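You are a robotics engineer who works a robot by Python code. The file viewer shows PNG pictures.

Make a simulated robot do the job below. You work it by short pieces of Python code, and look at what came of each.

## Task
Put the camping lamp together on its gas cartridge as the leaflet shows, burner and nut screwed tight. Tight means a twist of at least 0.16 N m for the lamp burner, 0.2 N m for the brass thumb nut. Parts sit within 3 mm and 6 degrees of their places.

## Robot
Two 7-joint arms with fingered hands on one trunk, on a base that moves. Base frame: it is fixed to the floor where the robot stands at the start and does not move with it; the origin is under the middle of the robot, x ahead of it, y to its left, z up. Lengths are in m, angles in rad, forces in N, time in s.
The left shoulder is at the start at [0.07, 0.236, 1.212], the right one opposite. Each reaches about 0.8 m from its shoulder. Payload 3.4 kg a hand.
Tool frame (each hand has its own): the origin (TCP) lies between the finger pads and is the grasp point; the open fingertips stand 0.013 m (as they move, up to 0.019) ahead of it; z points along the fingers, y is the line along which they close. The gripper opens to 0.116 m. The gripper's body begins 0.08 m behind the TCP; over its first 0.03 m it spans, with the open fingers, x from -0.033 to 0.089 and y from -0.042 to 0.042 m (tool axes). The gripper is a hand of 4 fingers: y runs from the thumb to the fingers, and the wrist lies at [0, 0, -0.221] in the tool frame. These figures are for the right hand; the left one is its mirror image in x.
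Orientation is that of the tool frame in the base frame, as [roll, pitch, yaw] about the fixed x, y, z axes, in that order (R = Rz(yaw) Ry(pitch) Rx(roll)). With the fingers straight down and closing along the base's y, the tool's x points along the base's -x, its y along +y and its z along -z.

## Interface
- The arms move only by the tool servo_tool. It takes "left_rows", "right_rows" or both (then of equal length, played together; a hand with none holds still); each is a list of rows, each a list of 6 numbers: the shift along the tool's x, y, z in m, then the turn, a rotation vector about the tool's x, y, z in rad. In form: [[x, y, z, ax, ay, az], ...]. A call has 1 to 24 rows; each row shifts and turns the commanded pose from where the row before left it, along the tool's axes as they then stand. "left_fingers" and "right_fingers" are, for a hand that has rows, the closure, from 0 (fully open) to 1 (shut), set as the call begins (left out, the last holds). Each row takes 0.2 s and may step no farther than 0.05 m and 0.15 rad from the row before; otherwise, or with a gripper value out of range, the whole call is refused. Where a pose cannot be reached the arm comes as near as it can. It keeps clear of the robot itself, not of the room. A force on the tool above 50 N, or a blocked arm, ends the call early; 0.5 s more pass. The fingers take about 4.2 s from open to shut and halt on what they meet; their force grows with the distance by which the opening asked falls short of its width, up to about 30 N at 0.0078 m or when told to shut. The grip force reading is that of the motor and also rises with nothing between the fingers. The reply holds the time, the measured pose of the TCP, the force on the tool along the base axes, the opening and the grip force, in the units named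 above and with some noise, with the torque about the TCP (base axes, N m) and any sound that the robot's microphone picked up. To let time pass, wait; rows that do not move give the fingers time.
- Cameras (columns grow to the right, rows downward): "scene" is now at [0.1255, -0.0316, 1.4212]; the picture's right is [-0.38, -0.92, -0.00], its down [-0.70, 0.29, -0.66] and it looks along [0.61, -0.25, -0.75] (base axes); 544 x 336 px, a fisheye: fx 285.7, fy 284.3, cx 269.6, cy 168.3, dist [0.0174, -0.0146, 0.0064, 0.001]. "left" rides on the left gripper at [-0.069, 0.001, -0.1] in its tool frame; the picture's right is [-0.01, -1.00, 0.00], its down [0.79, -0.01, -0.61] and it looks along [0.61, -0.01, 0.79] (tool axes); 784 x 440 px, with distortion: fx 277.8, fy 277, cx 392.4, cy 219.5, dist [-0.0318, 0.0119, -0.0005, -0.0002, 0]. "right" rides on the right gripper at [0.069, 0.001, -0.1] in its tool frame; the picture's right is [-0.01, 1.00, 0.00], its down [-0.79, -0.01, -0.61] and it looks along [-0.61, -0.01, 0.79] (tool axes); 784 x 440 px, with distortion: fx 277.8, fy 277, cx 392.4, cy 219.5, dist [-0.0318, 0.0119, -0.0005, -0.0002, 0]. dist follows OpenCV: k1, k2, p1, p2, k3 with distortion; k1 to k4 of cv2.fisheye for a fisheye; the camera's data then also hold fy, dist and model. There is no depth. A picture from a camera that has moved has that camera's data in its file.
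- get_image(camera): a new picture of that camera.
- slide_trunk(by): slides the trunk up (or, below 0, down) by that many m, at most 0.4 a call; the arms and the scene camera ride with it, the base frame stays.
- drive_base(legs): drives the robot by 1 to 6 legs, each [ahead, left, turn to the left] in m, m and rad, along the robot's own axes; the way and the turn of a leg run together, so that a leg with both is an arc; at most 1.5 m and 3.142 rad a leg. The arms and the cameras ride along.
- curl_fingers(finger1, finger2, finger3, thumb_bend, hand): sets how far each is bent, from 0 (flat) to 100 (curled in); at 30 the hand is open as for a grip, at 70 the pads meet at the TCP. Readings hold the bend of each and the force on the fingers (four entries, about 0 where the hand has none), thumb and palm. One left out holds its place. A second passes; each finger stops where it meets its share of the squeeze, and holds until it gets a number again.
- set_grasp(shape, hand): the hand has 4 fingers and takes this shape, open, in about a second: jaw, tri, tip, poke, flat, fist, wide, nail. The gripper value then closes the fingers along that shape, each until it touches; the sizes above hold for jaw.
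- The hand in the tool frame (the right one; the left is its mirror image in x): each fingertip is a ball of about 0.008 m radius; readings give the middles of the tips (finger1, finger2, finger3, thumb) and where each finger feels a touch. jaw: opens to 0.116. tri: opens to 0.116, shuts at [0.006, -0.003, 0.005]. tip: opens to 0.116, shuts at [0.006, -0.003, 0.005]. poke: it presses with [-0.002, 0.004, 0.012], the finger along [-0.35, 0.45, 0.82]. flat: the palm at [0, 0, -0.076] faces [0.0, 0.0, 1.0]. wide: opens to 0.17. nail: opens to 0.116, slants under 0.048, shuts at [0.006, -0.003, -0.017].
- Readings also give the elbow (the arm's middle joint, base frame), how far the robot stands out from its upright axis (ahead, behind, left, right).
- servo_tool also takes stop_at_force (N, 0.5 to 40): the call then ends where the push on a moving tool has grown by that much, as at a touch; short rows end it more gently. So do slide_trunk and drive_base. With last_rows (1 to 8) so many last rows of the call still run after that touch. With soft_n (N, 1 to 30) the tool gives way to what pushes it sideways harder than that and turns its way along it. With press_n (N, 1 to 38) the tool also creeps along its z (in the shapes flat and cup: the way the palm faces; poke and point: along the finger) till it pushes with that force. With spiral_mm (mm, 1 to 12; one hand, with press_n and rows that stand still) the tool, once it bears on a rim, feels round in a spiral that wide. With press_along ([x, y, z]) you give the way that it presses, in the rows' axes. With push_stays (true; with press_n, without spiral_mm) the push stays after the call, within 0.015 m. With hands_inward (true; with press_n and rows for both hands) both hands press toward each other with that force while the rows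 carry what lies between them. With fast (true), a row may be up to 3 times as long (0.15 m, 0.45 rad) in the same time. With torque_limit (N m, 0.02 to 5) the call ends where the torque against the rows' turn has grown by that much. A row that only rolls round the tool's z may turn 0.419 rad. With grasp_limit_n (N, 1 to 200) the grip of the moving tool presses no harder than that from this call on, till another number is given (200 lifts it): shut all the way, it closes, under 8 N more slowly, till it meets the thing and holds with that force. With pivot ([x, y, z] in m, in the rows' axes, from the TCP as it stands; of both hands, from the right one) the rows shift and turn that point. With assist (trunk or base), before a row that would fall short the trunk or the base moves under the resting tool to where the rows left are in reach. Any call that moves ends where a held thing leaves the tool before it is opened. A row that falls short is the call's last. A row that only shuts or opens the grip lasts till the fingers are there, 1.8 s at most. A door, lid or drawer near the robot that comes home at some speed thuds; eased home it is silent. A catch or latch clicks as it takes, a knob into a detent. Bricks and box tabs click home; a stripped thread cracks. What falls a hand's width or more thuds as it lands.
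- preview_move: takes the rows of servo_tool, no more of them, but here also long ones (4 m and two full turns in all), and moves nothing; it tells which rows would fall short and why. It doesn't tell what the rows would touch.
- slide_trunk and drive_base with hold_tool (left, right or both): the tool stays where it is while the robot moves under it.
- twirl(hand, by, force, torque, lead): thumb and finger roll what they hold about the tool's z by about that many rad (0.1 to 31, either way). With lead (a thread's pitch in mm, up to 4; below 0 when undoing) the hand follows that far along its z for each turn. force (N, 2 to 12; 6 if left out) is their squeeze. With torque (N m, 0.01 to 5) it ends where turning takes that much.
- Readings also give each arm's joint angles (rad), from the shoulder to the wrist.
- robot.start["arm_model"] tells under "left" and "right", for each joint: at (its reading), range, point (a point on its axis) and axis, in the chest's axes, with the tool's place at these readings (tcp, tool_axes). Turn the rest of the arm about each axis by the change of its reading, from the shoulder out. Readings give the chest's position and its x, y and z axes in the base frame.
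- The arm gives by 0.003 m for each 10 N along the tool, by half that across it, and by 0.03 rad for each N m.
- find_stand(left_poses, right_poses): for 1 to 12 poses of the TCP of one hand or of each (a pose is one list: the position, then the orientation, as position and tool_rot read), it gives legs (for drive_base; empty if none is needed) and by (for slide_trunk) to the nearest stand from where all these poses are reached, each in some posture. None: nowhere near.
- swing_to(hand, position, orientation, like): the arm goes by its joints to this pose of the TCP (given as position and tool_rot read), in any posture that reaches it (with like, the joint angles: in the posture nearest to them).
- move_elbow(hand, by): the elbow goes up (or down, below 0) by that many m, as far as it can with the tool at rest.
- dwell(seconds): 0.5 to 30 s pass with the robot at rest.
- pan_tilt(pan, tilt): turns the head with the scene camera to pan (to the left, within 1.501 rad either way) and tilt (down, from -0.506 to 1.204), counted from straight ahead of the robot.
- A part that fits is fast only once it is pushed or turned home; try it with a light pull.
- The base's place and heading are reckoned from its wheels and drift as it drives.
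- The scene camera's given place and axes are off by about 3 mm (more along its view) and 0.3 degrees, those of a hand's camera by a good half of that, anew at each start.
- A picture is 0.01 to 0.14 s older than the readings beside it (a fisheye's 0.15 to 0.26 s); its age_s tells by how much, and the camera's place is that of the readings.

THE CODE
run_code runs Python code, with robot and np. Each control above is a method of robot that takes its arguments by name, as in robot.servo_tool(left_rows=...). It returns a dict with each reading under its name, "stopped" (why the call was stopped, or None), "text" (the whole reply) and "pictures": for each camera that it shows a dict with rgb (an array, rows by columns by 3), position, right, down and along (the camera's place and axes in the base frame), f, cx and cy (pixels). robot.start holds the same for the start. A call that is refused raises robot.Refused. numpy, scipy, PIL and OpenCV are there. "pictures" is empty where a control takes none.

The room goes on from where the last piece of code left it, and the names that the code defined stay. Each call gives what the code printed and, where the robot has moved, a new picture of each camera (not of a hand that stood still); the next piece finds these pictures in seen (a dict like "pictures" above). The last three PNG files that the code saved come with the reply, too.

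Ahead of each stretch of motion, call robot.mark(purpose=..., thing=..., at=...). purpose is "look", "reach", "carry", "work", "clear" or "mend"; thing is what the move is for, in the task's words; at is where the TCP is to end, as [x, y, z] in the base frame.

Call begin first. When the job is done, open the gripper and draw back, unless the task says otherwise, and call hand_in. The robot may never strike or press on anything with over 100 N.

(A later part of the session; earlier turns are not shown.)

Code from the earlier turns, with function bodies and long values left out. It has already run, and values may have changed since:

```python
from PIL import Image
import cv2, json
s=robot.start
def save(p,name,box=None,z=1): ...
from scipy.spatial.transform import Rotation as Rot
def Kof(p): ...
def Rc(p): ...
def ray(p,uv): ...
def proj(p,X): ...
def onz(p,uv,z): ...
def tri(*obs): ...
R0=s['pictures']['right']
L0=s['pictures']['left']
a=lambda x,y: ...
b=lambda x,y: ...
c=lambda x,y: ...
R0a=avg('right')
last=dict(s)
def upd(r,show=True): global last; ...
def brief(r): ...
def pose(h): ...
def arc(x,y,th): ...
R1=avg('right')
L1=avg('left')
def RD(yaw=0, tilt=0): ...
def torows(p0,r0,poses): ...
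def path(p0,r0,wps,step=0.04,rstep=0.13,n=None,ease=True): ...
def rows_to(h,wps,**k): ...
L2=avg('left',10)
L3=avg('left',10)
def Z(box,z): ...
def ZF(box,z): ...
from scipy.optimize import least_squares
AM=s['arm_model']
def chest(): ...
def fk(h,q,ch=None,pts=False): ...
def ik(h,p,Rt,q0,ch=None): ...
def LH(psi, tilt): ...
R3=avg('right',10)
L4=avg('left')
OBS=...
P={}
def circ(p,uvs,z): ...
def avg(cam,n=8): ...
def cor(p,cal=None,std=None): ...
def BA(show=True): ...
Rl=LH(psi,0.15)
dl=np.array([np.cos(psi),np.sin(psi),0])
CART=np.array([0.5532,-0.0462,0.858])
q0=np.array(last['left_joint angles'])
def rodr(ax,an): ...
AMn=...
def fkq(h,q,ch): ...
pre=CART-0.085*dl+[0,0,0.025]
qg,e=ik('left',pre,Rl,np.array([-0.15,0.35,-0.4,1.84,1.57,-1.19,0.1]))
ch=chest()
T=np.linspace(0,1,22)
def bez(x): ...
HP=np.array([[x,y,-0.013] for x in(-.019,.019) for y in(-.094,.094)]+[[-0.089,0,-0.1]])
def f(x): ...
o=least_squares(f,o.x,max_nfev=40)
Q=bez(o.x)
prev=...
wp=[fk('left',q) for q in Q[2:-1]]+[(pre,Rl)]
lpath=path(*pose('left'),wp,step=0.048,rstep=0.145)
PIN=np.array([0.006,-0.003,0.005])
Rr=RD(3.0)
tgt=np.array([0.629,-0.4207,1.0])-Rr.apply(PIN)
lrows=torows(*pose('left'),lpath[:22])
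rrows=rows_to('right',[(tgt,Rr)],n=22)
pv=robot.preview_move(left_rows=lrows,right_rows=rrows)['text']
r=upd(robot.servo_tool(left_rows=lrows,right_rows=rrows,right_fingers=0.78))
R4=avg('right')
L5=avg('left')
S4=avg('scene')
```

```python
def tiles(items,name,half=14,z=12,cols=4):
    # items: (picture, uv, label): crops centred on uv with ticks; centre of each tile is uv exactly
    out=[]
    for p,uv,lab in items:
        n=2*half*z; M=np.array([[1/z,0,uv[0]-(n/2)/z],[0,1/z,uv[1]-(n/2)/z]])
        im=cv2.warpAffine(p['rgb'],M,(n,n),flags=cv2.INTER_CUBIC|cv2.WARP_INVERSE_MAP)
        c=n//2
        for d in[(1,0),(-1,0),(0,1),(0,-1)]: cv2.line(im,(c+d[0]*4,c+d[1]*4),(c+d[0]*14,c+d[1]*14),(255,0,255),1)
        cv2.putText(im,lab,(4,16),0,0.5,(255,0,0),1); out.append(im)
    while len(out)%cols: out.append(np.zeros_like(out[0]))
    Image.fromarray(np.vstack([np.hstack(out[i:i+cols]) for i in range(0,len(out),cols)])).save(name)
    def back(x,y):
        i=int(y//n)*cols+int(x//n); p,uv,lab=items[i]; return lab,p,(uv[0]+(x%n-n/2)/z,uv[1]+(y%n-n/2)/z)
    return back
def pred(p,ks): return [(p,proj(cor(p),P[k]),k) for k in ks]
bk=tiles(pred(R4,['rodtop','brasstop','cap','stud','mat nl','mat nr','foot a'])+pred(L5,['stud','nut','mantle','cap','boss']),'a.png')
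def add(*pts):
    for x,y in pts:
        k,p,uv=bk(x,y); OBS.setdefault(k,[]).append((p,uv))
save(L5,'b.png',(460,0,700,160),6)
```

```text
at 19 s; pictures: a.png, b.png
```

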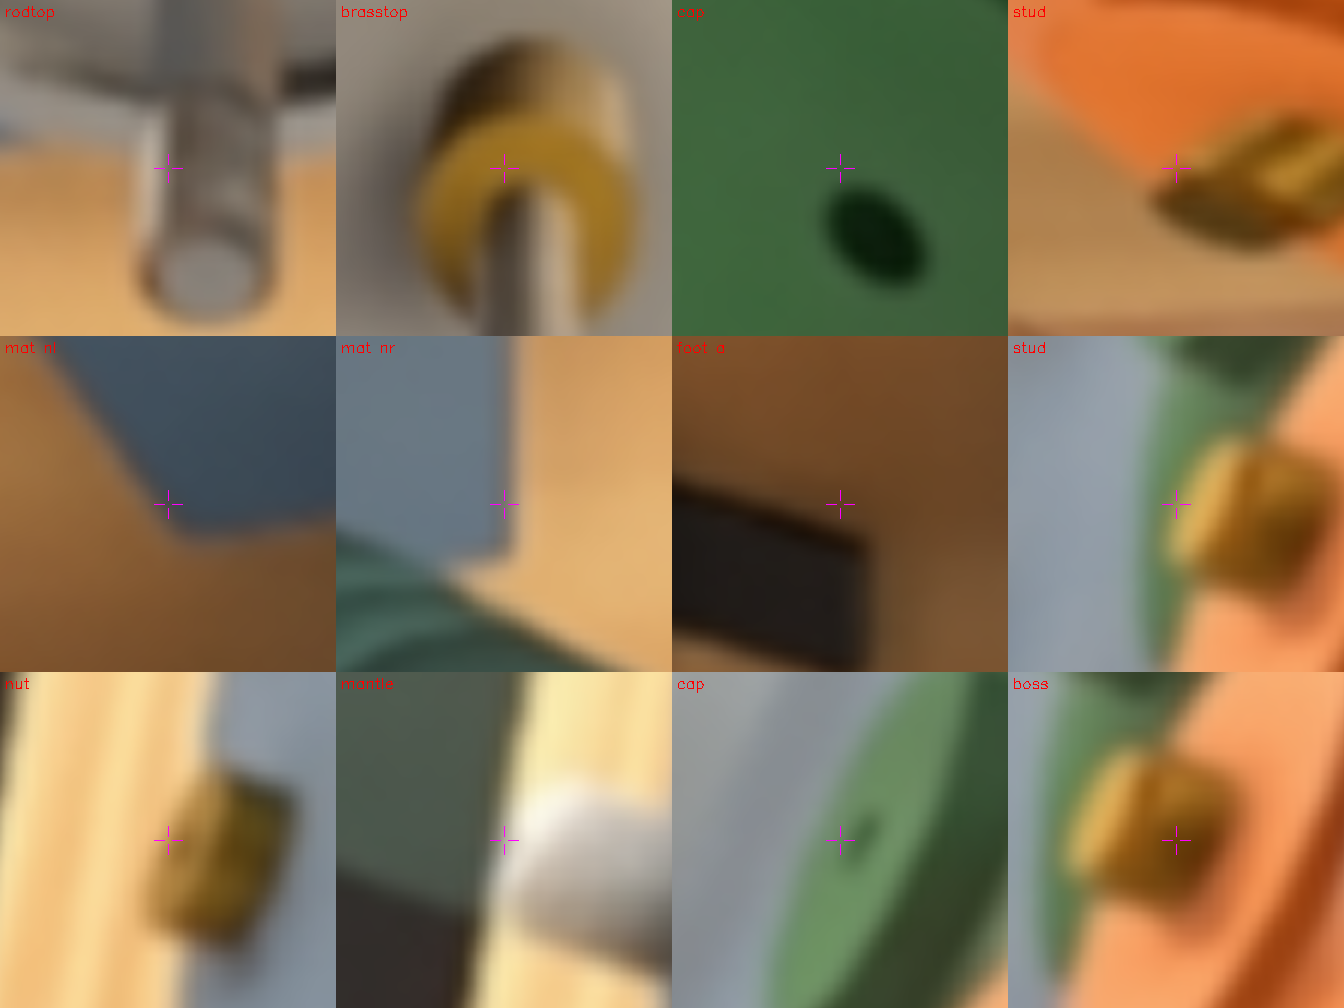

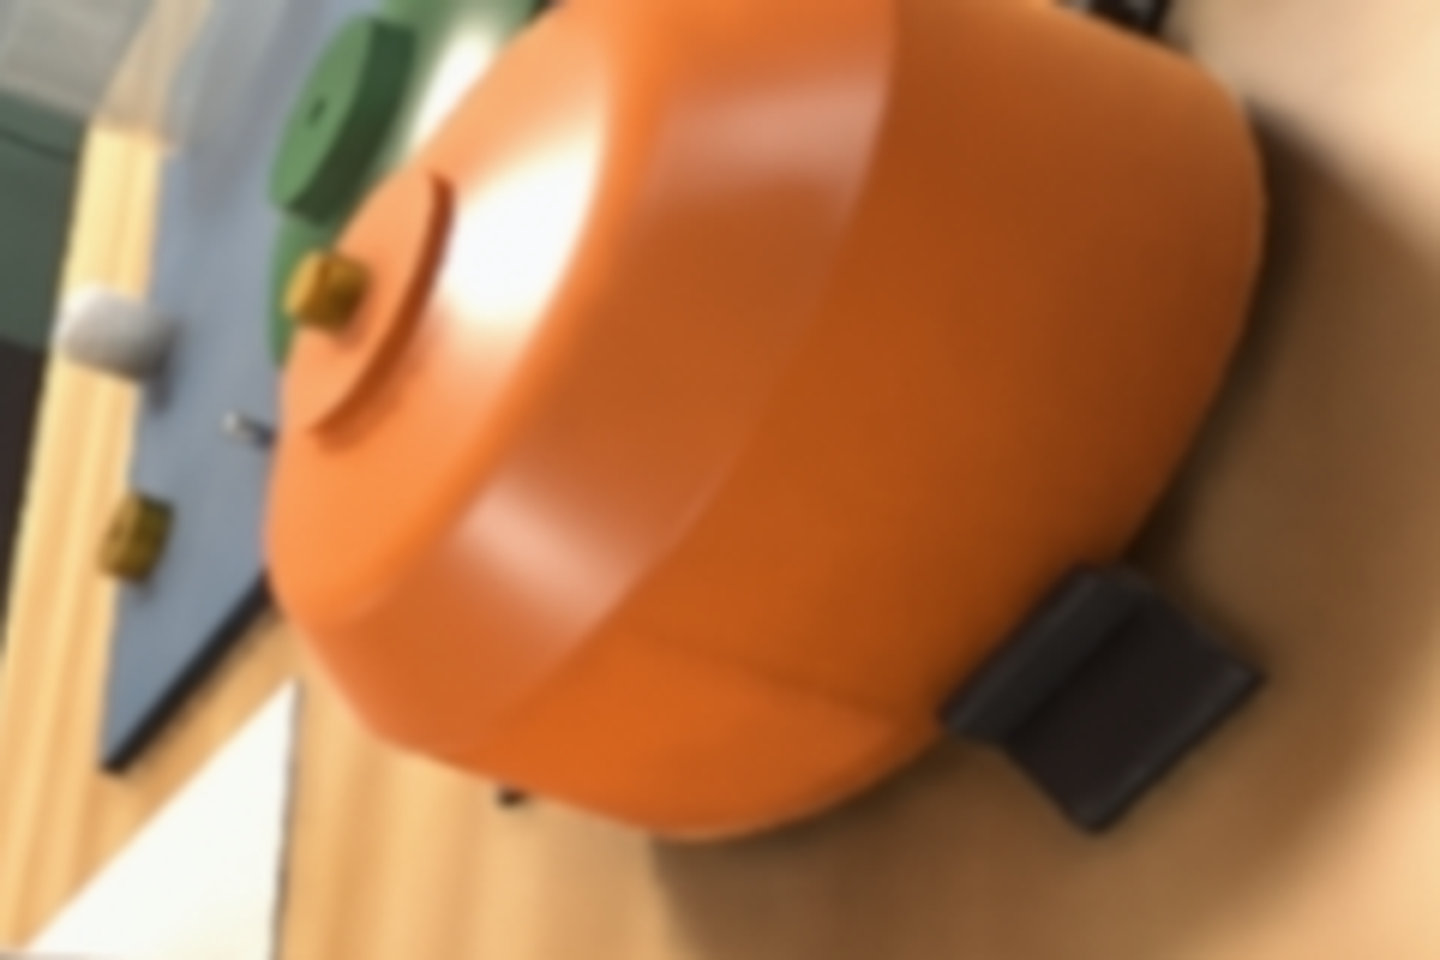

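```python
add((209,278),(528,222),(876,239),(1222,218),(183,546),(516,560),(870,546),(1207,503),(183,848),(860,844))
BA()
def mount(p,h):
    p0,r0=pose(h); return r0.inv().apply(p['position']-p0),(r0.inv().as_matrix()@Rc(p)).T.ravel()
print(mount(R4,'right'))
r0_=Rot.from_euler('xyz',s['right_tool_rot']);print(r0_.inv().apply(R0['position']-s['right_position']),(r0_.inv().as_matrix()@Rc(R0)).T.ravel())
def overlay(p,name,curves,box=None,z=4,pc=None):
    box=box or (0,0,p['rgb'].shape[1],p['rgb'].shape[0])
    im=np.array(Image.fromarray(p['rgb']).crop(box).resize((int((box[2]-box[0])*z),int((box[3]-box[1])*z)),Image.BICUBIC))
    for C in curves:
        for u,v in proj(pc or cor(p),np.atleast_2d(C)): cv2.circle(im,(int(round((u-box[0]+.5)*z-.5)),int(round((v-box[1]+.5)*z-.5))),1,(255,0,255),-1)
    Image.fromarray(im).save(name)
def ring(c,r,n=48,nrm=(0,0,1)):
    nrm=np.array(nrm,float);nrm/=np.linalg.norm(nrm);u=np.cross(nrm,[0.3,0.9,0.1]);u/=np.linalg.norm(u);v=np.cross(nrm,u);t=np.linspace(0,2*np.pi,n,endpoint=False)
    return np.array(c)+r*(np.outer(np.cos(t),u)+np.outer(np.sin(t),v))
def tips(h): p0,r0=pose(h); return p0+r0.apply(last[h+'_fingertips'])
p0,r0=pose('right'); TT=p0+r0.apply([[x,y,0.005] for x in(-.019,.019) for y in(-.021,.021)])
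overlay(R4,'a.png',[ring(t,0.008,40,t-R4['position']) for t in TT],(310,130,480,270),8)
overlay(S4,'b.png',[ring(t,0.008,20,t-S4['position']) for t in TT]+[P['rodtop']],(360,130,450,220),12)
```

```text
scene [ 0.0007  0.0012  0.0009 -0.0081  0.0071  0.0118] +- [0.0016 0.0017 0.0018 0.0023 0.0021 0.0013]
right [-0.0007 -0.0026  0.0019 -0.0019  0.0011  0.0011] +- [0.0003 0.0008 0.0011 0.0014 0.001  0.0009]
left [-0.0009  0.001  -0.0009  0.0022  0.0008  0.0003] +- [0.0013 0.001  0.001  0.0019 0.0017 0.0016]
{0: array([ 0.0002,  0.0023,  0.0001, -0.0001, -0.0001, -0.0038]), 1: array([ 0.0006,  0.002 ,  0.0001, -0.    ,  0.0002, -0.0089]), 2: array([0., 0., 0., 0., 0., 0.])}
stud [ 0.5521 -0.0463  0.9175] +- [0.0004 0.0007 0.001 ] [0.1, 0.1, 0.3, 0.3, 0.1, 0.1]
boss [ 0.5518 -0.0467  0.9094] +- [0.0005 0.001  0.0013] [0.1, 0.1]
foot a [ 0.5149 -0.1175  0.8198] +- [0.0006 0.0008 0.0012] [0.6, 0.4, 0.2]
foot b [ 0.4973 -0.1053  0.8203] +- [0.0006 0.0009 0.0016] [0.1, 0.2]
rodtop [ 0.6265 -0.4215  0.9801] +- [0.0003 0.0002 0.0011] [0.4, 0.3, 0.2, 0.3, 0.3, 1.3, 0.4, 0.1]
brasstop [ 0.6267 -0.4214  0.888 ] +- [0.0003 0.0003 0.0011] [0.8, 0.4, 0.6, 0.4, 0.1, 0.2]
cap [ 0.6611 -0.2593  0.8542] +- [0.0003 0.0004 0.001 ] [0.5, 0.1, 0.3, 0.4, 0.4, 0.2, 0.1, 0.2]
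mantle [ 0.789  -0.3291  0.8656] +- [0.0007 0.0005 0.0012] [0.3, 0.2, 0.1, 0.2, 0.3, 0.3, 0.0]
nut [ 0.7827 -0.2391  0.8423] +- [0.0007 0.0005 0.0011] [0.8, 0.2, 0.2, 0.2, 0.3, 0.3, 0.2]
mat fr [ 0.8107 -0.4892  0.8281] +- [0.0008 0.0007 0.0013] [0.1, 0.2, 0.0, 0.3]
mat nl [ 0.5599 -0.1731  0.8284] +- [0.0004 0.0005 0.0011] [0.5, 0.0, 0.6, 0.5, 0.6, 0.4, 0.5]
mat nr [ 0.5631 -0.4911  0.8279] +- [0.0004 0.0005 0.0012] [0.4, 0.1, 0.7, 0.1, 0.6]
mat fl [ 0.807  -0.171   0.8286] +- [0.0015 0.0008 0.0019] [0.1, 0.1, 0.5, 0.6, 0.6]
(array([ 0.0688,  0.0015, -0.0993]), array([-0.0098,  0.9999,  0.002 , -0.7964, -0.0066, -0.6048, -0.6047, -0.0076,  0.7964]))
[ 0.0701 -0.0016 -0.1008] [-0.011   0.9999  0.0003 -0.795  -0.0085 -0.6065 -0.6065 -0.0069  0.7951]
at 19 s; pictures: a.png, b.png
```

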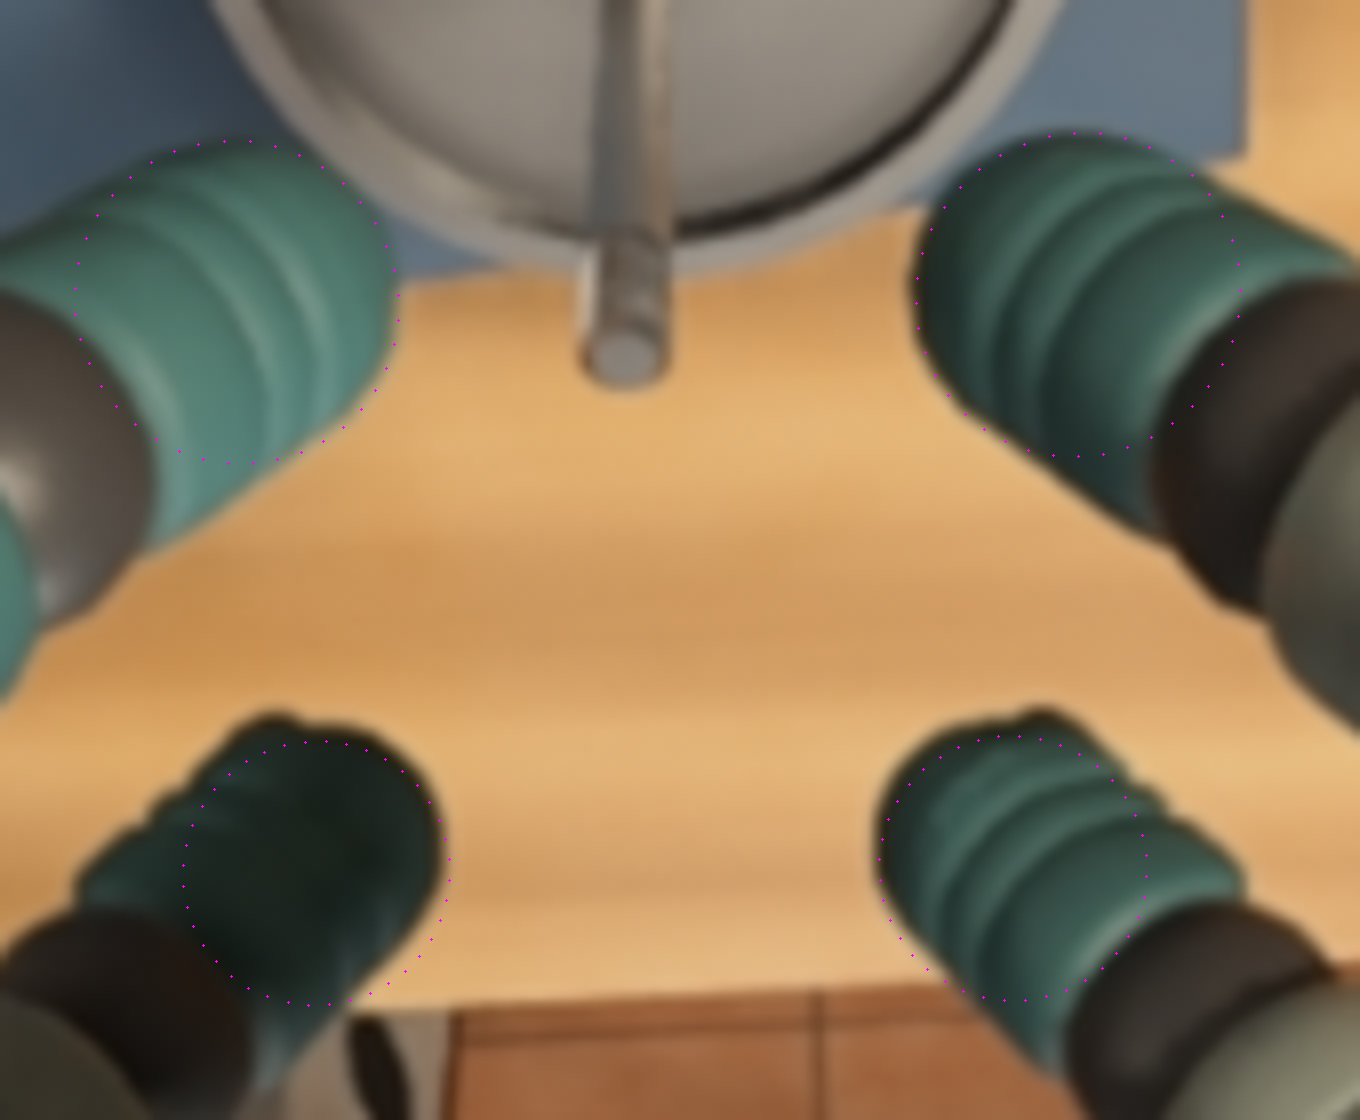

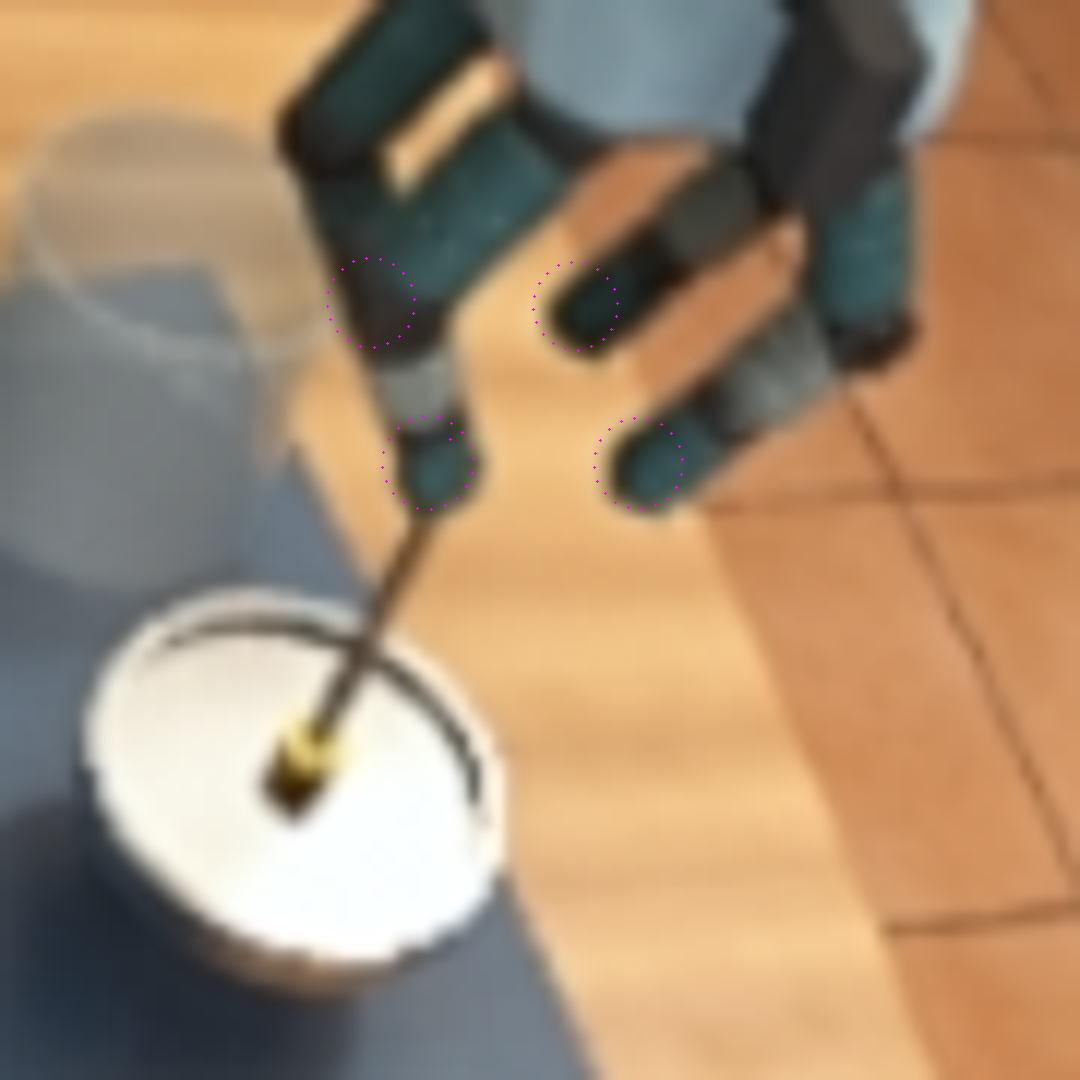

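```python
for n,p,pp,rr in [('R0',R0,s['right_position'],s['right_tool_rot']),('R0a',R0a,s['right_position'],s['right_tool_rot']),('R1',R1,[0.1404,-0.5327,1.1072],[3.141,-0.001,2.293]),('R3',R3,[0.597,-0.3192,1.1074],[3.141,-0.002,-2.871]),('R4',R4,last['right_position'],last['right_tool_rot']),('R4s',seen['right'],last['right_position'],last['right_tool_rot']),
 ('L0',L0,s['left_position'],s['left_tool_rot']),('L1',L1,[0.4085,-0.3564,1.1549],[3.137,-0.002,2.293]),('L2',L2,[0.9226,0.0857,1.1396],[-3.14,-0.002,-3.14]),('L3',L3,[0.9225,0.0857,1.1397],[-3.14,-0.003,-3.14]),('L4',L4,[0.386,0.6542,1.1401],[-3.138,-0.003,-2.022]),('L5',L5,last['left_position'],last['left_tool_rot'])]:
    r_=Rot.from_euler('xyz',rr); m=r_.inv().apply(p['position']-pp); nom=np.array([0.069 if n[0]=='R' else -0.069,0.001,-0.1])
    print(n,m,'world diff',r_.apply(m-nom),(r_.inv().as_matrix()@Rc(p)).T.ravel(),p['age_s'])
print(robot.get_image(camera='right')['text'])
```

```text
R0 [ 0.0701 -0.0016 -0.1008] world diff [-0.0011 -0.0026  0.0008] [-0.011   0.9999  0.0003 -0.795  -0.0085 -0.6065 -0.6065 -0.0069  0.7951] 0.026
R0a [ 0.0701 -0.0016 -0.1008] world diff [-0.0011 -0.0026  0.0008] [-0.011   0.9999  0.0003 -0.795  -0.0085 -0.6065 -0.6065 -0.0069  0.7951] 0.026
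R1 [ 0.0691 -0.001  -0.1004] world diff [-0.0016 -0.0012  0.0004] [-0.0081  1.     -0.0017 -0.7958 -0.0075 -0.6055 -0.6055 -0.0036  0.7958] 0.024
R3 [ 0.0683  0.002  -0.1002] world diff [0.0004 0.0012 0.0002] [-0.0106  0.9999  0.0012 -0.7957 -0.0077 -0.6057 -0.6056 -0.0074  0.7957] 0.028
R4 [ 0.0688  0.0015 -0.0993] world diff [-0.0003 -0.0005 -0.0007] [-0.0098  0.9999  0.002  -0.7964 -0.0066 -0.6048 -0.6047 -0.0076  0.7964] 0.018
R4s [ 0.0688  0.0015 -0.0993] world diff [-0.0003 -0.0005 -0.0007] [-0.0098  0.9999  0.002  -0.7964 -0.0066 -0.6048 -0.6047 -0.0076  0.7964] 0.018
L0 [-0.0689  0.0001 -0.0979] world diff [-0.0001 -0.0009 -0.0021] [-0.0095 -1.     -0.0007  0.7944 -0.0072 -0.6073  0.6073 -0.0063  0.7945] 0.031
L1 [-0.0691 -0.0009 -0.0998] world diff [-0.0013 -0.0013 -0.0002] [-0.0116 -0.9999 -0.0019  0.7956 -0.0081 -0.6058  0.6057 -0.0085  0.7956] 0.028
L2 [-0.0686 -0.0021 -0.1003] world diff [-0.0004 -0.0031  0.0003] [-0.0086 -1.      0.0008  0.7944 -0.0073 -0.6074  0.6074 -0.0045  0.7944] 0.05
L3 [-0.0685 -0.0021 -0.1004] world diff [-0.0005 -0.0031  0.0004] [-0.0082 -1.      0.0006  0.7949 -0.0069 -0.6068  0.6067 -0.0045  0.7949] 0.049
L4 [-0.0657 -0.0006 -0.1002] world diff [ 0.     -0.0037  0.0002] [-0.0069 -1.      0.0007  0.7943 -0.0059 -0.6075  0.6075 -0.0036  0.7943] 0.033
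L5 [-0.0673  0.     -0.1007] world diff [ 0.0007  0.0013 -0.0014] [-0.0083 -1.      0.0016  0.7935 -0.0076 -0.6085  0.6085 -0.0037  0.7936] 0.023
taken
at 19 s; pictures: none, as the robot has not moved
```

```python
# hand camera in the tool frame, from the fit (R4)
p0,r0=pose('right'); q_=cor(R4)
MOUNT={'right':(r0.inv().apply(q_['position']-p0),r0.inv().as_matrix()@Rc(q_))}
print(MOUNT)
def intool(p,h='right'):
    q=dict(p); q['position']=MOUNT[h][0]; q['right'],q['down'],q['along']=MOUNT[h][1].T; return q
PIN=np.array([0.019,0.0,0.005])
CART=np.array([0.552,-0.0465,0.857])
lg=CART-Rl.apply([0,0,0.008])
lp=path(*pose('left'),lpath[23:-2]+[(CART-0.07*dl+[0,0,0.018],Rl),(lg,Rl)],step=0.03,rstep=0.14)
lrows=torows(*pose('left'),lp)
tgt=np.array([0.6266,-0.4215,0.908])-Rr.apply(PIN)
rrows=rows_to('right',[(tgt+[0,0,0.06],Rr),(tgt,Rr)],n=len(lrows))
pv=robot.preview_move(left_rows=lrows,right_rows=rrows)['text'];print(len(lrows),pv)
for p_,r_ in lp:
    W=p_+r_.apply([[x,y,0.0] for x in(-.019,.019) for y in(-.076,.076)]); print(p_,np.linalg.norm(W[:,:2]-CART[:2],axis=1).min().round(3),W[:,2].min().round(3))
assert 'every row' in pv
robot.mark(purpose='reach',thing='lamp burner and gas cartridge',at=list(map(float,tgt)))
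r=upd(robot.servo_tool(left_rows=lrows,right_rows=rrows,left_fingers=0.2,right_fingers=0.85)); print(r['right_fingertips'],r['left_fingertips'])
R5=avg('right');L6=avg('left');S5=avg('scene')
```

```text
{'right': (array([ 0.0697,  0.0009, -0.0962]), array([[-0.01  , -0.7952, -0.6063],
       [ 0.9999, -0.0076, -0.0065],
       [ 0.0006, -0.6063,  0.7952]]))}
14 every row is in reach
left fingertips at the last pose, as now bent (base frame): [[0.631, 0.013, 0.88], [0.629, 0.018, 0.842], [0.457, -0.064, 0.842], [0.462, -0.069, 0.879]]
right fingertips at the last pose, as now bent (base frame): [[0.624, -0.442, 0.907], [0.587, -0.437, 0.907], [0.593, -0.395, 0.907], [0.63, -0.4, 0.907]]
[0.5046 0.1288 0.9961] 0.168 0.918
[0.5086 0.1098 0.9938] 0.147 0.917
[0.5112 0.0906 0.9895] 0.129 0.915
[0.5125 0.0713 0.9816] 0.115 0.911
[0.5133 0.053  0.9714] 0.106 0.906
[0.5146 0.038  0.9586] 0.102 0.899
[0.5171 0.0284 0.9433] 0.1 0.891
[0.5209 0.0255 0.926 ] 0.099 0.882
[0.523  0.0271 0.9094] 0.1 0.874
[0.5229 0.0277 0.8948] 0.102 0.867
[0.5222 0.0198 0.8784] 0.102 0.858
[ 0.5284 -0.0011  0.8656] 0.088 0.847
[ 0.5417 -0.0265  0.8597] 0.078 0.841
[ 0.5486 -0.0393  0.8582] 0.076 0.839
t 22.4 stopped: None {"left joints allow a turn about the tool's z of": [2.967, -3.491], "right joints allow a turn about the tool's z of": [3.665, -2.094]}
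  L [ 0.5524 -0.0372  0.8612] [-3.141  1.419  2.017] F [0.1, -1.0, -0.3] T [0.01, 0.02, -0.03] gap 0.1365 grip 0.1 ff [0.0, 0.1, 0.0, 0.0, 0.0, 0.0] q [0.293, 0.62, -0.984, 1.651, 2.276, -0.552, -0.218]
  R [ 0.6073 -0.421   0.911 ] [ 3.139  0.003 -0.143] F [0.2, -0.5, -0.6] T [0.01, -0.01, 0.0] gap 0.0169 grip 0.1 ff [0.1, 0.0, 0.0, 0.1, 0.0, 0.0] q [0.326, 1.766, -0.691, 2.059, -1.571, 1.169, -0.768]
[[0.0191, 0.0154, 0.0052], [-0.0188, 0.0156, 0.0049], [-0.0193, -0.0161, 0.005], [0.0184, -0.0167, 0.0035]] [[-0.0194, 0.076, -0.001], [0.0185, 0.0763, -0.001], [0.0192, -0.076, -0.0007], [-0.019, -0.076, -0.0013]]
at 22 s; pictures: scene, right, left
```

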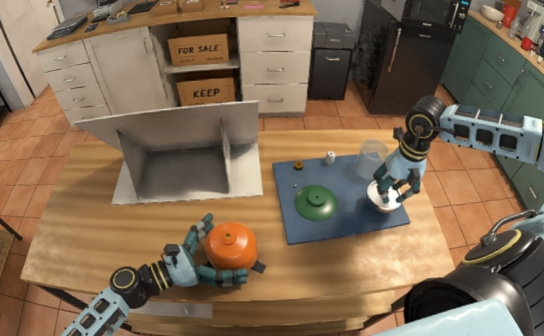

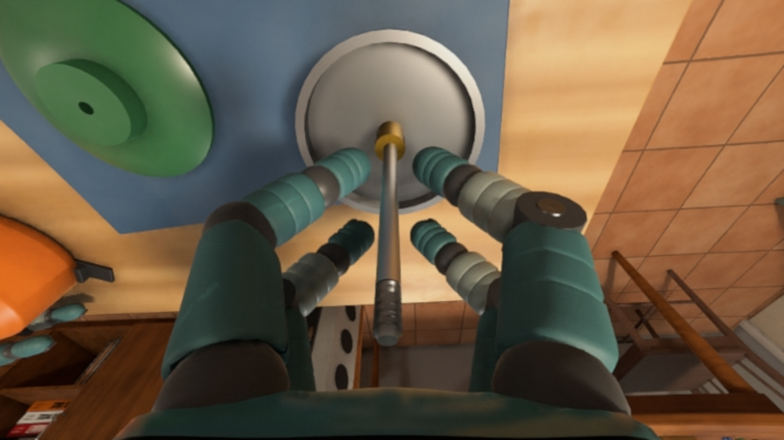

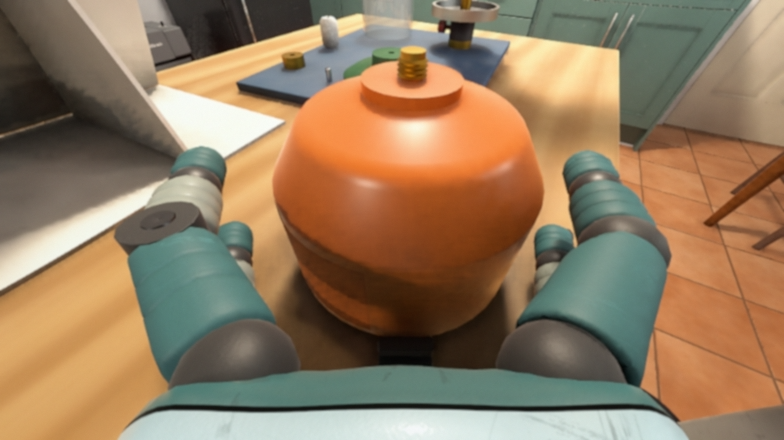

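```python
from scipy.ndimage import map_coordinates, gaussian_filter1d
def edges(p,uv,nrm,w=4,minmag=3):
    im=p['rgb'].astype(float); t=np.arange(-w,w+.01,0.125); out=[];ok=[]
    for q,n in zip(uv,nrm):
        xy=q+np.outer(t,n); pr=np.stack([map_coordinates(im[...,c],[xy[:,1],xy[:,0]],order=1,mode='nearest') for c in range(3)],1)
        g=np.linalg.norm(gaussian_filter1d(pr,4,axis=0,order=1,mode='nearest'),axis=1)*8
        i=np.argmax(g); out.append(xy[i]); ok.append(g[i]>minmag and 3<i<len(t)-4 and 1<xy[i,0]<im.shape[1]-2 and 1<xy[i,1]<im.shape[0]-2)
    return np.array(out),np.array(ok)
def curve_edges(p,pc,C,w=4,minmag=3):
    uv=proj(pc,C); tg=np.gradient(uv,axis=0); n=np.c_[-tg[:,1],tg[:,0]]; n/=np.linalg.norm(n,axis=1)[:,None]
    return edges(p,uv,n,w,minmag)
def showpts(p,name,uvs,box,z):
    im=np.array(Image.fromarray(p['rgb']).crop(box).resize((int((box[2]-box[0])*z),int((box[3]-box[1])*z)),Image.BICUBIC))
    for U,col in zip(uvs,[(255,0,255),(255,255,0),(0,255,255),(255,0,0)]*5):
        for u,v in U: cv2.circle(im,(int(round((u-box[0]+.5)*z-.5)),int(round((v-box[1]+.5)*z-.5))),1,col,-1)
    Image.fromarray(im).save(name)
tipdata=[]
for p,y in[(R1,0.066),(R4,0.0209),(R5,0.0165)]:
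    pc=intool(p)
    for x in(.019,-.019):
        for sg in(-1,1):
            t=np.array([x,sg*y,0.005]); C=ring(t,0.008,60,t-pc['position']); uv=proj(pc,C); c=proj(pc,t)
            an=np.degrees(np.arctan2(-sg*(uv[:,0]-c[0]),-(uv[:,1]-c[1])))  # 0 up, 90 inward
            e,ok=curve_edges(p,pc,C,3.5); m=ok&(an>(20 if y<.03 else 10))&(an<(125 if y<.03 else 95))
            tipdata.append((p,t,e[m]))
def f(x):
    res=[]
    for p,t,e in tipdata:
        q=dict(p);q['position']=x[:3];q['right'],q['down'],q['along']=(MOUNT['right'][1]@Rot.from_rotvec(x[3:6]).as_matrix()).T
        d=ray(q,e); res.append((np.linalg.norm(np.cross(d,t-x[:3]),axis=1)-x[6])/0.0006)
    return np.r_[np.concatenate(res),(x[:3]-[0.069,0.001,-0.1])/0.003,x[3:6]/0.002]
o=least_squares(f,np.r_[MOUNT['right'][0],0,0,0,0.008],x_scale=0.001); print(o.x,np.std(o.fun[:-6])*0.6,np.sqrt(np.diag(np.linalg.inv(o.jac.T@o.jac))))
showpts(R5,'a.png',[e for p,t,e in tipdata if p is R5],(280,20,500,360),4)
save(L6,'b.png',(300,0,520,130),7)
```

```text
[ 0.0699  0.001  -0.098  -0.0013  0.0013 -0.0006  0.0078] 0.20793626317225936 [0.0003 0.0002 0.0003 0.0019 0.0017 0.0013 0.0001]
at 22 s; pictures: a.png, b.png
```

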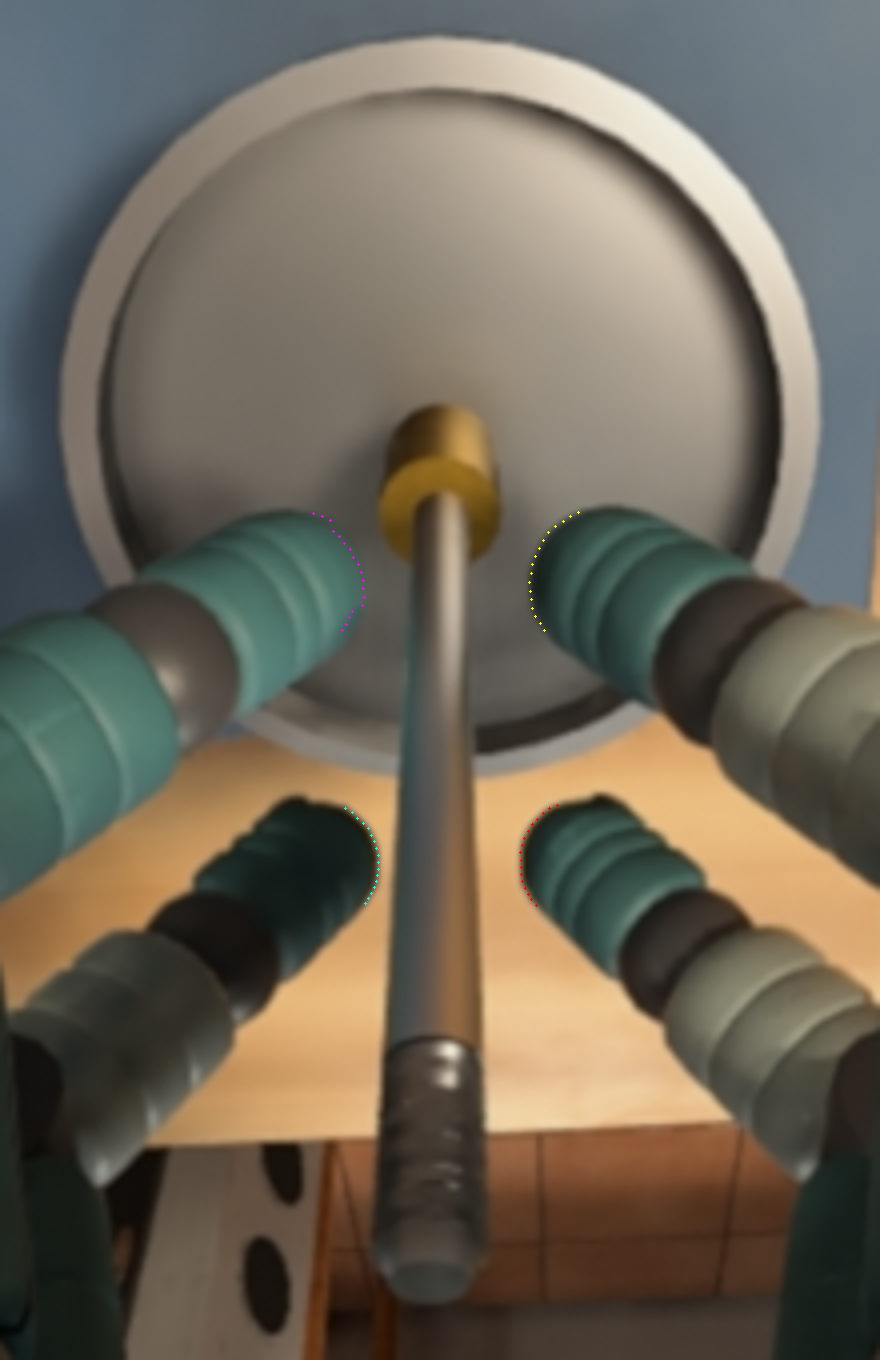

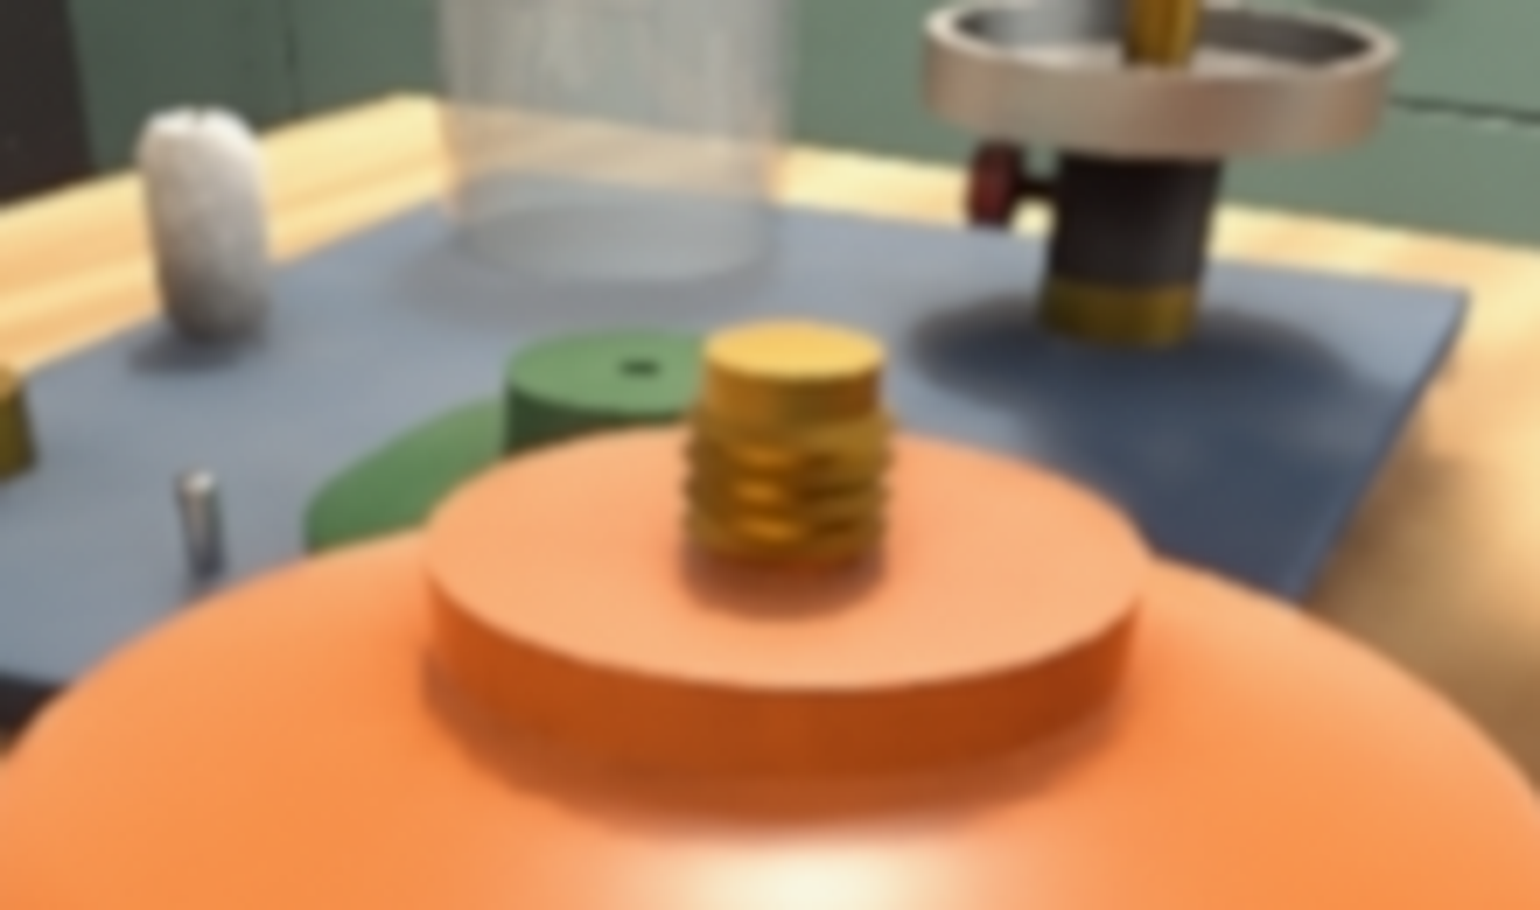

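```python
MOUNT['right']=(o.x[:3].copy(),MOUNT['right'][1]@Rot.from_rotvec(o.x[3:6]).as_matrix())
# left mount from its fingertips
p0,r0=pose('left'); q_=cor(L6); MOUNT['left']=(np.array([-0.069,0.001,-0.1]),r0.inv().as_matrix()@Rc(q_))
for it in range(2):
    td=[]
    for p,y,z in[(L0,0.066,.005),(L2,0.066,.005),(L3,0.0935,-.0125),(L6,0.0762,-.001)]:
        pc=intool(p,'left')
        for x in(.019,-.019):
            for sg in(-1,1):
                if x>0 and p is L3: continue
                t=np.array([x,sg*y,z]); C=ring(t,0.008,60,t-pc['position']); uv=proj(pc,C); c=proj(pc,t)
                an=np.degrees(np.arctan2(sg*(uv[:,0]-c[0]),-(uv[:,1]-c[1])))
                e,ok=curve_edges(p,pc,C,5-2*it); m=ok&(an>15)&(an<95)
                if m.sum()>1: td.append((p,t,e[m]))
    def f(x):
        res=[]
        for p,t,e in td:
            q=dict(p);q['position']=x[:3];q['right'],q['down'],q['along']=(MOUNT['left'][1]@Rot.from_rotvec(x[3:6]).as_matrix()).T
            d=ray(q,e); res.append((np.linalg.norm(np.cross(d,t-x[:3]),axis=1)-0.0078)/0.0006)
        return np.r_[np.concatenate(res),(x[:3]-[-0.069,0.001,-0.1])/0.003,x[3:6]/0.002]
    o2=least_squares(f,np.r_[MOUNT['left'][0],0,0,0],x_scale=0.001,loss='soft_l1'); print(o2.x,np.std(o2.fun[:-6])*0.6)
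    MOUNT['left']=(o2.x[:3].copy(),MOUNT['left'][1]@Rot.from_rotvec(o2.x[3:6]).as_matrix())
def up_in(h): return pose(h)[1].inv().apply([0,0,1.])
def ring_res(pc,e,c,r,n):
    d=ray(pc,e); t=((c-pc['position'])@n)/(d@n); X=pc['position']+d*t[:,None]; v=X-c; Y=c+v*(r/np.linalg.norm(v,axis=1))[:,None]
    tg=np.cross(n,Y-c); a_=proj(pc,Y); b_=proj(pc,Y+tg*0.01)-a_; b_/=np.linalg.norm(b_,axis=1)[:,None]; dd=e-a_
    return dd[:,0]*b_[:,1]-dd[:,1]*b_[:,0]
def fitring(p,pc,c,r,n,ws=(8,3,2),mask=None,freen=False,N=120,fixh=False):
    c=np.array(c,float);n=np.array(n,float)
    for w in ws:
        C=ring(c,r,N,n); e,ok=curve_edges(p,pc,C,w)
        if mask: ok&=mask(e)
        e=e[ok]; u=np.cross(n,[.3,.9,.1]);u/=np.linalg.norm(u);v=np.cross(n,u)
        def un(x):
            nn=n+(x[3]*u+x[4]*v)*freen; return c+x[0]*u+x[1]*v+x[2]*n*(not fixh),nn/np.linalg.norm(nn)
        oo=least_squares(lambda x:np.r_[ring_res(pc,e,un(x)[0],r,un(x)[1]),x*0.1],np.zeros(5),loss='cauchy',f_scale=w/8,x_scale=[.001,.001,.001,.02,.02]); c,n=un(oo.x)
    good=np.abs(oo.fun[:-5])<0.5
    return c,n,e[good],(int(good.sum()),round(float(np.std(oo.fun[:-5][good])),2))
up=up_in('right')
c5,_,e5,st=fitring(R5,intool(R5),[0.019,0,0.034],0.045,up); print('R5 rim',c5,st)
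c4,_,e4,st=fitring(R4,intool(R4),[0.005,-0.002,0.128],0.045,up,ws=(3,2,2)); print('R4 rim',c4,st,'diff',c4-c5)
print('free',fitring(R5,intool(R5),c5,0.045,up,ws=(2,),freen=True)[:2],up)
z5=Z((280,20),4)
def online(pc,uv,c,n):
    d=ray(pc,uv); A=np.c_[d,-np.array(n)]; t=np.linalg.lstsq(A,c-pc['position'],rcond=None)[0]; return t[1],pc['position']+d*t[0]
print('brass',online(intool(R5),z5(440,515),c5,up),online(intool(R4),OBS['brasstop'][-1][1],c4,up))
print('top',online(intool(R5),z5(430,1284),c5,up),online(intool(R4),OBS['rodtop'][-1][1],c4,up))
upl=up_in('left'); p0,r0=pose('left'); cb=r0.inv().apply(P['boss']-p0); print(cb)
zb=Z((300,0),7)
e=np.array([zb(*x) for x in[(425,555),(470,485),(600,435),(1000,455),(1100,505),(1150,570),(1080,645),(950,680),(800,690),(650,675),(500,625)]])
oo=least_squares(lambda x:ring_res(intool(L6,'left'),e,x,0.017,upl),cb,x_scale=.001); print(oo.x,oo.fun)
cb,_,eb,st=fitring(L6,intool(L6,'left'),oo.x,0.017,upl,ws=(2,1.5)); print('boss',cb,st,p0+r0.apply(cb))
print('stud',online(intool(L6,'left'),zb(796,351),cb,upl))
overlay(L6,'a.png',[ring(cb,.017,60,upl),ring(cb-upl*0.035,.054,90,upl),ring(cb-upl*0.085,.054,90,upl)],(240,20,580,360),3,intool(L6,'left'))
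showpts(R5,'b.png',[e5],(280,20,500,240),4)
```

```text
[-0.0688  0.0016 -0.1002 -0.0005  0.0001  0.0005] 0.5209618323054407
[-0.0689  0.0016 -0.1002 -0.0006  0.0001 -0.0003] 0.36285570003818923
R5 rim [ 0.0191 -0.0007  0.0317] (101, 0.17)
R4 rim [ 0.0053 -0.0021  0.1242] (113, 0.15) diff [-0.0138 -0.0014  0.0925]
free (array([ 0.019 , -0.0006,  0.0315]), array([-0.0103,  0.0072, -0.9999])) [-0.003   0.0026 -1.    ]
brass (np.float64(0.009755701381789297), array([ 0.019 , -0.0007,  0.0219])) (np.float64(0.008617627116708758), array([ 0.0052, -0.0021,  0.1156]))
top (np.float64(0.10150152194583166), array([ 0.0188, -0.0004, -0.0698])) (np.float64(0.10079914271309567), array([ 0.005 , -0.0018,  0.0234]))
[-0.0489 -0.0046  0.0009]
[-0.0513 -0.0051  0.0007] [ 0.1213  0.0799 -0.7292 -0.4882  0.4919  0.1624 -0.1365 -0.1991 -0.3745 -0.2402  0.4457]
boss [-0.0515 -0.005   0.    ] (103, 0.19) [ 0.5512 -0.0464  0.9121]
stud (np.float64(0.007817202331103388), array([-0.0592, -0.0051, -0.0012]))
at 22 s; pictures: a.png, b.png
```

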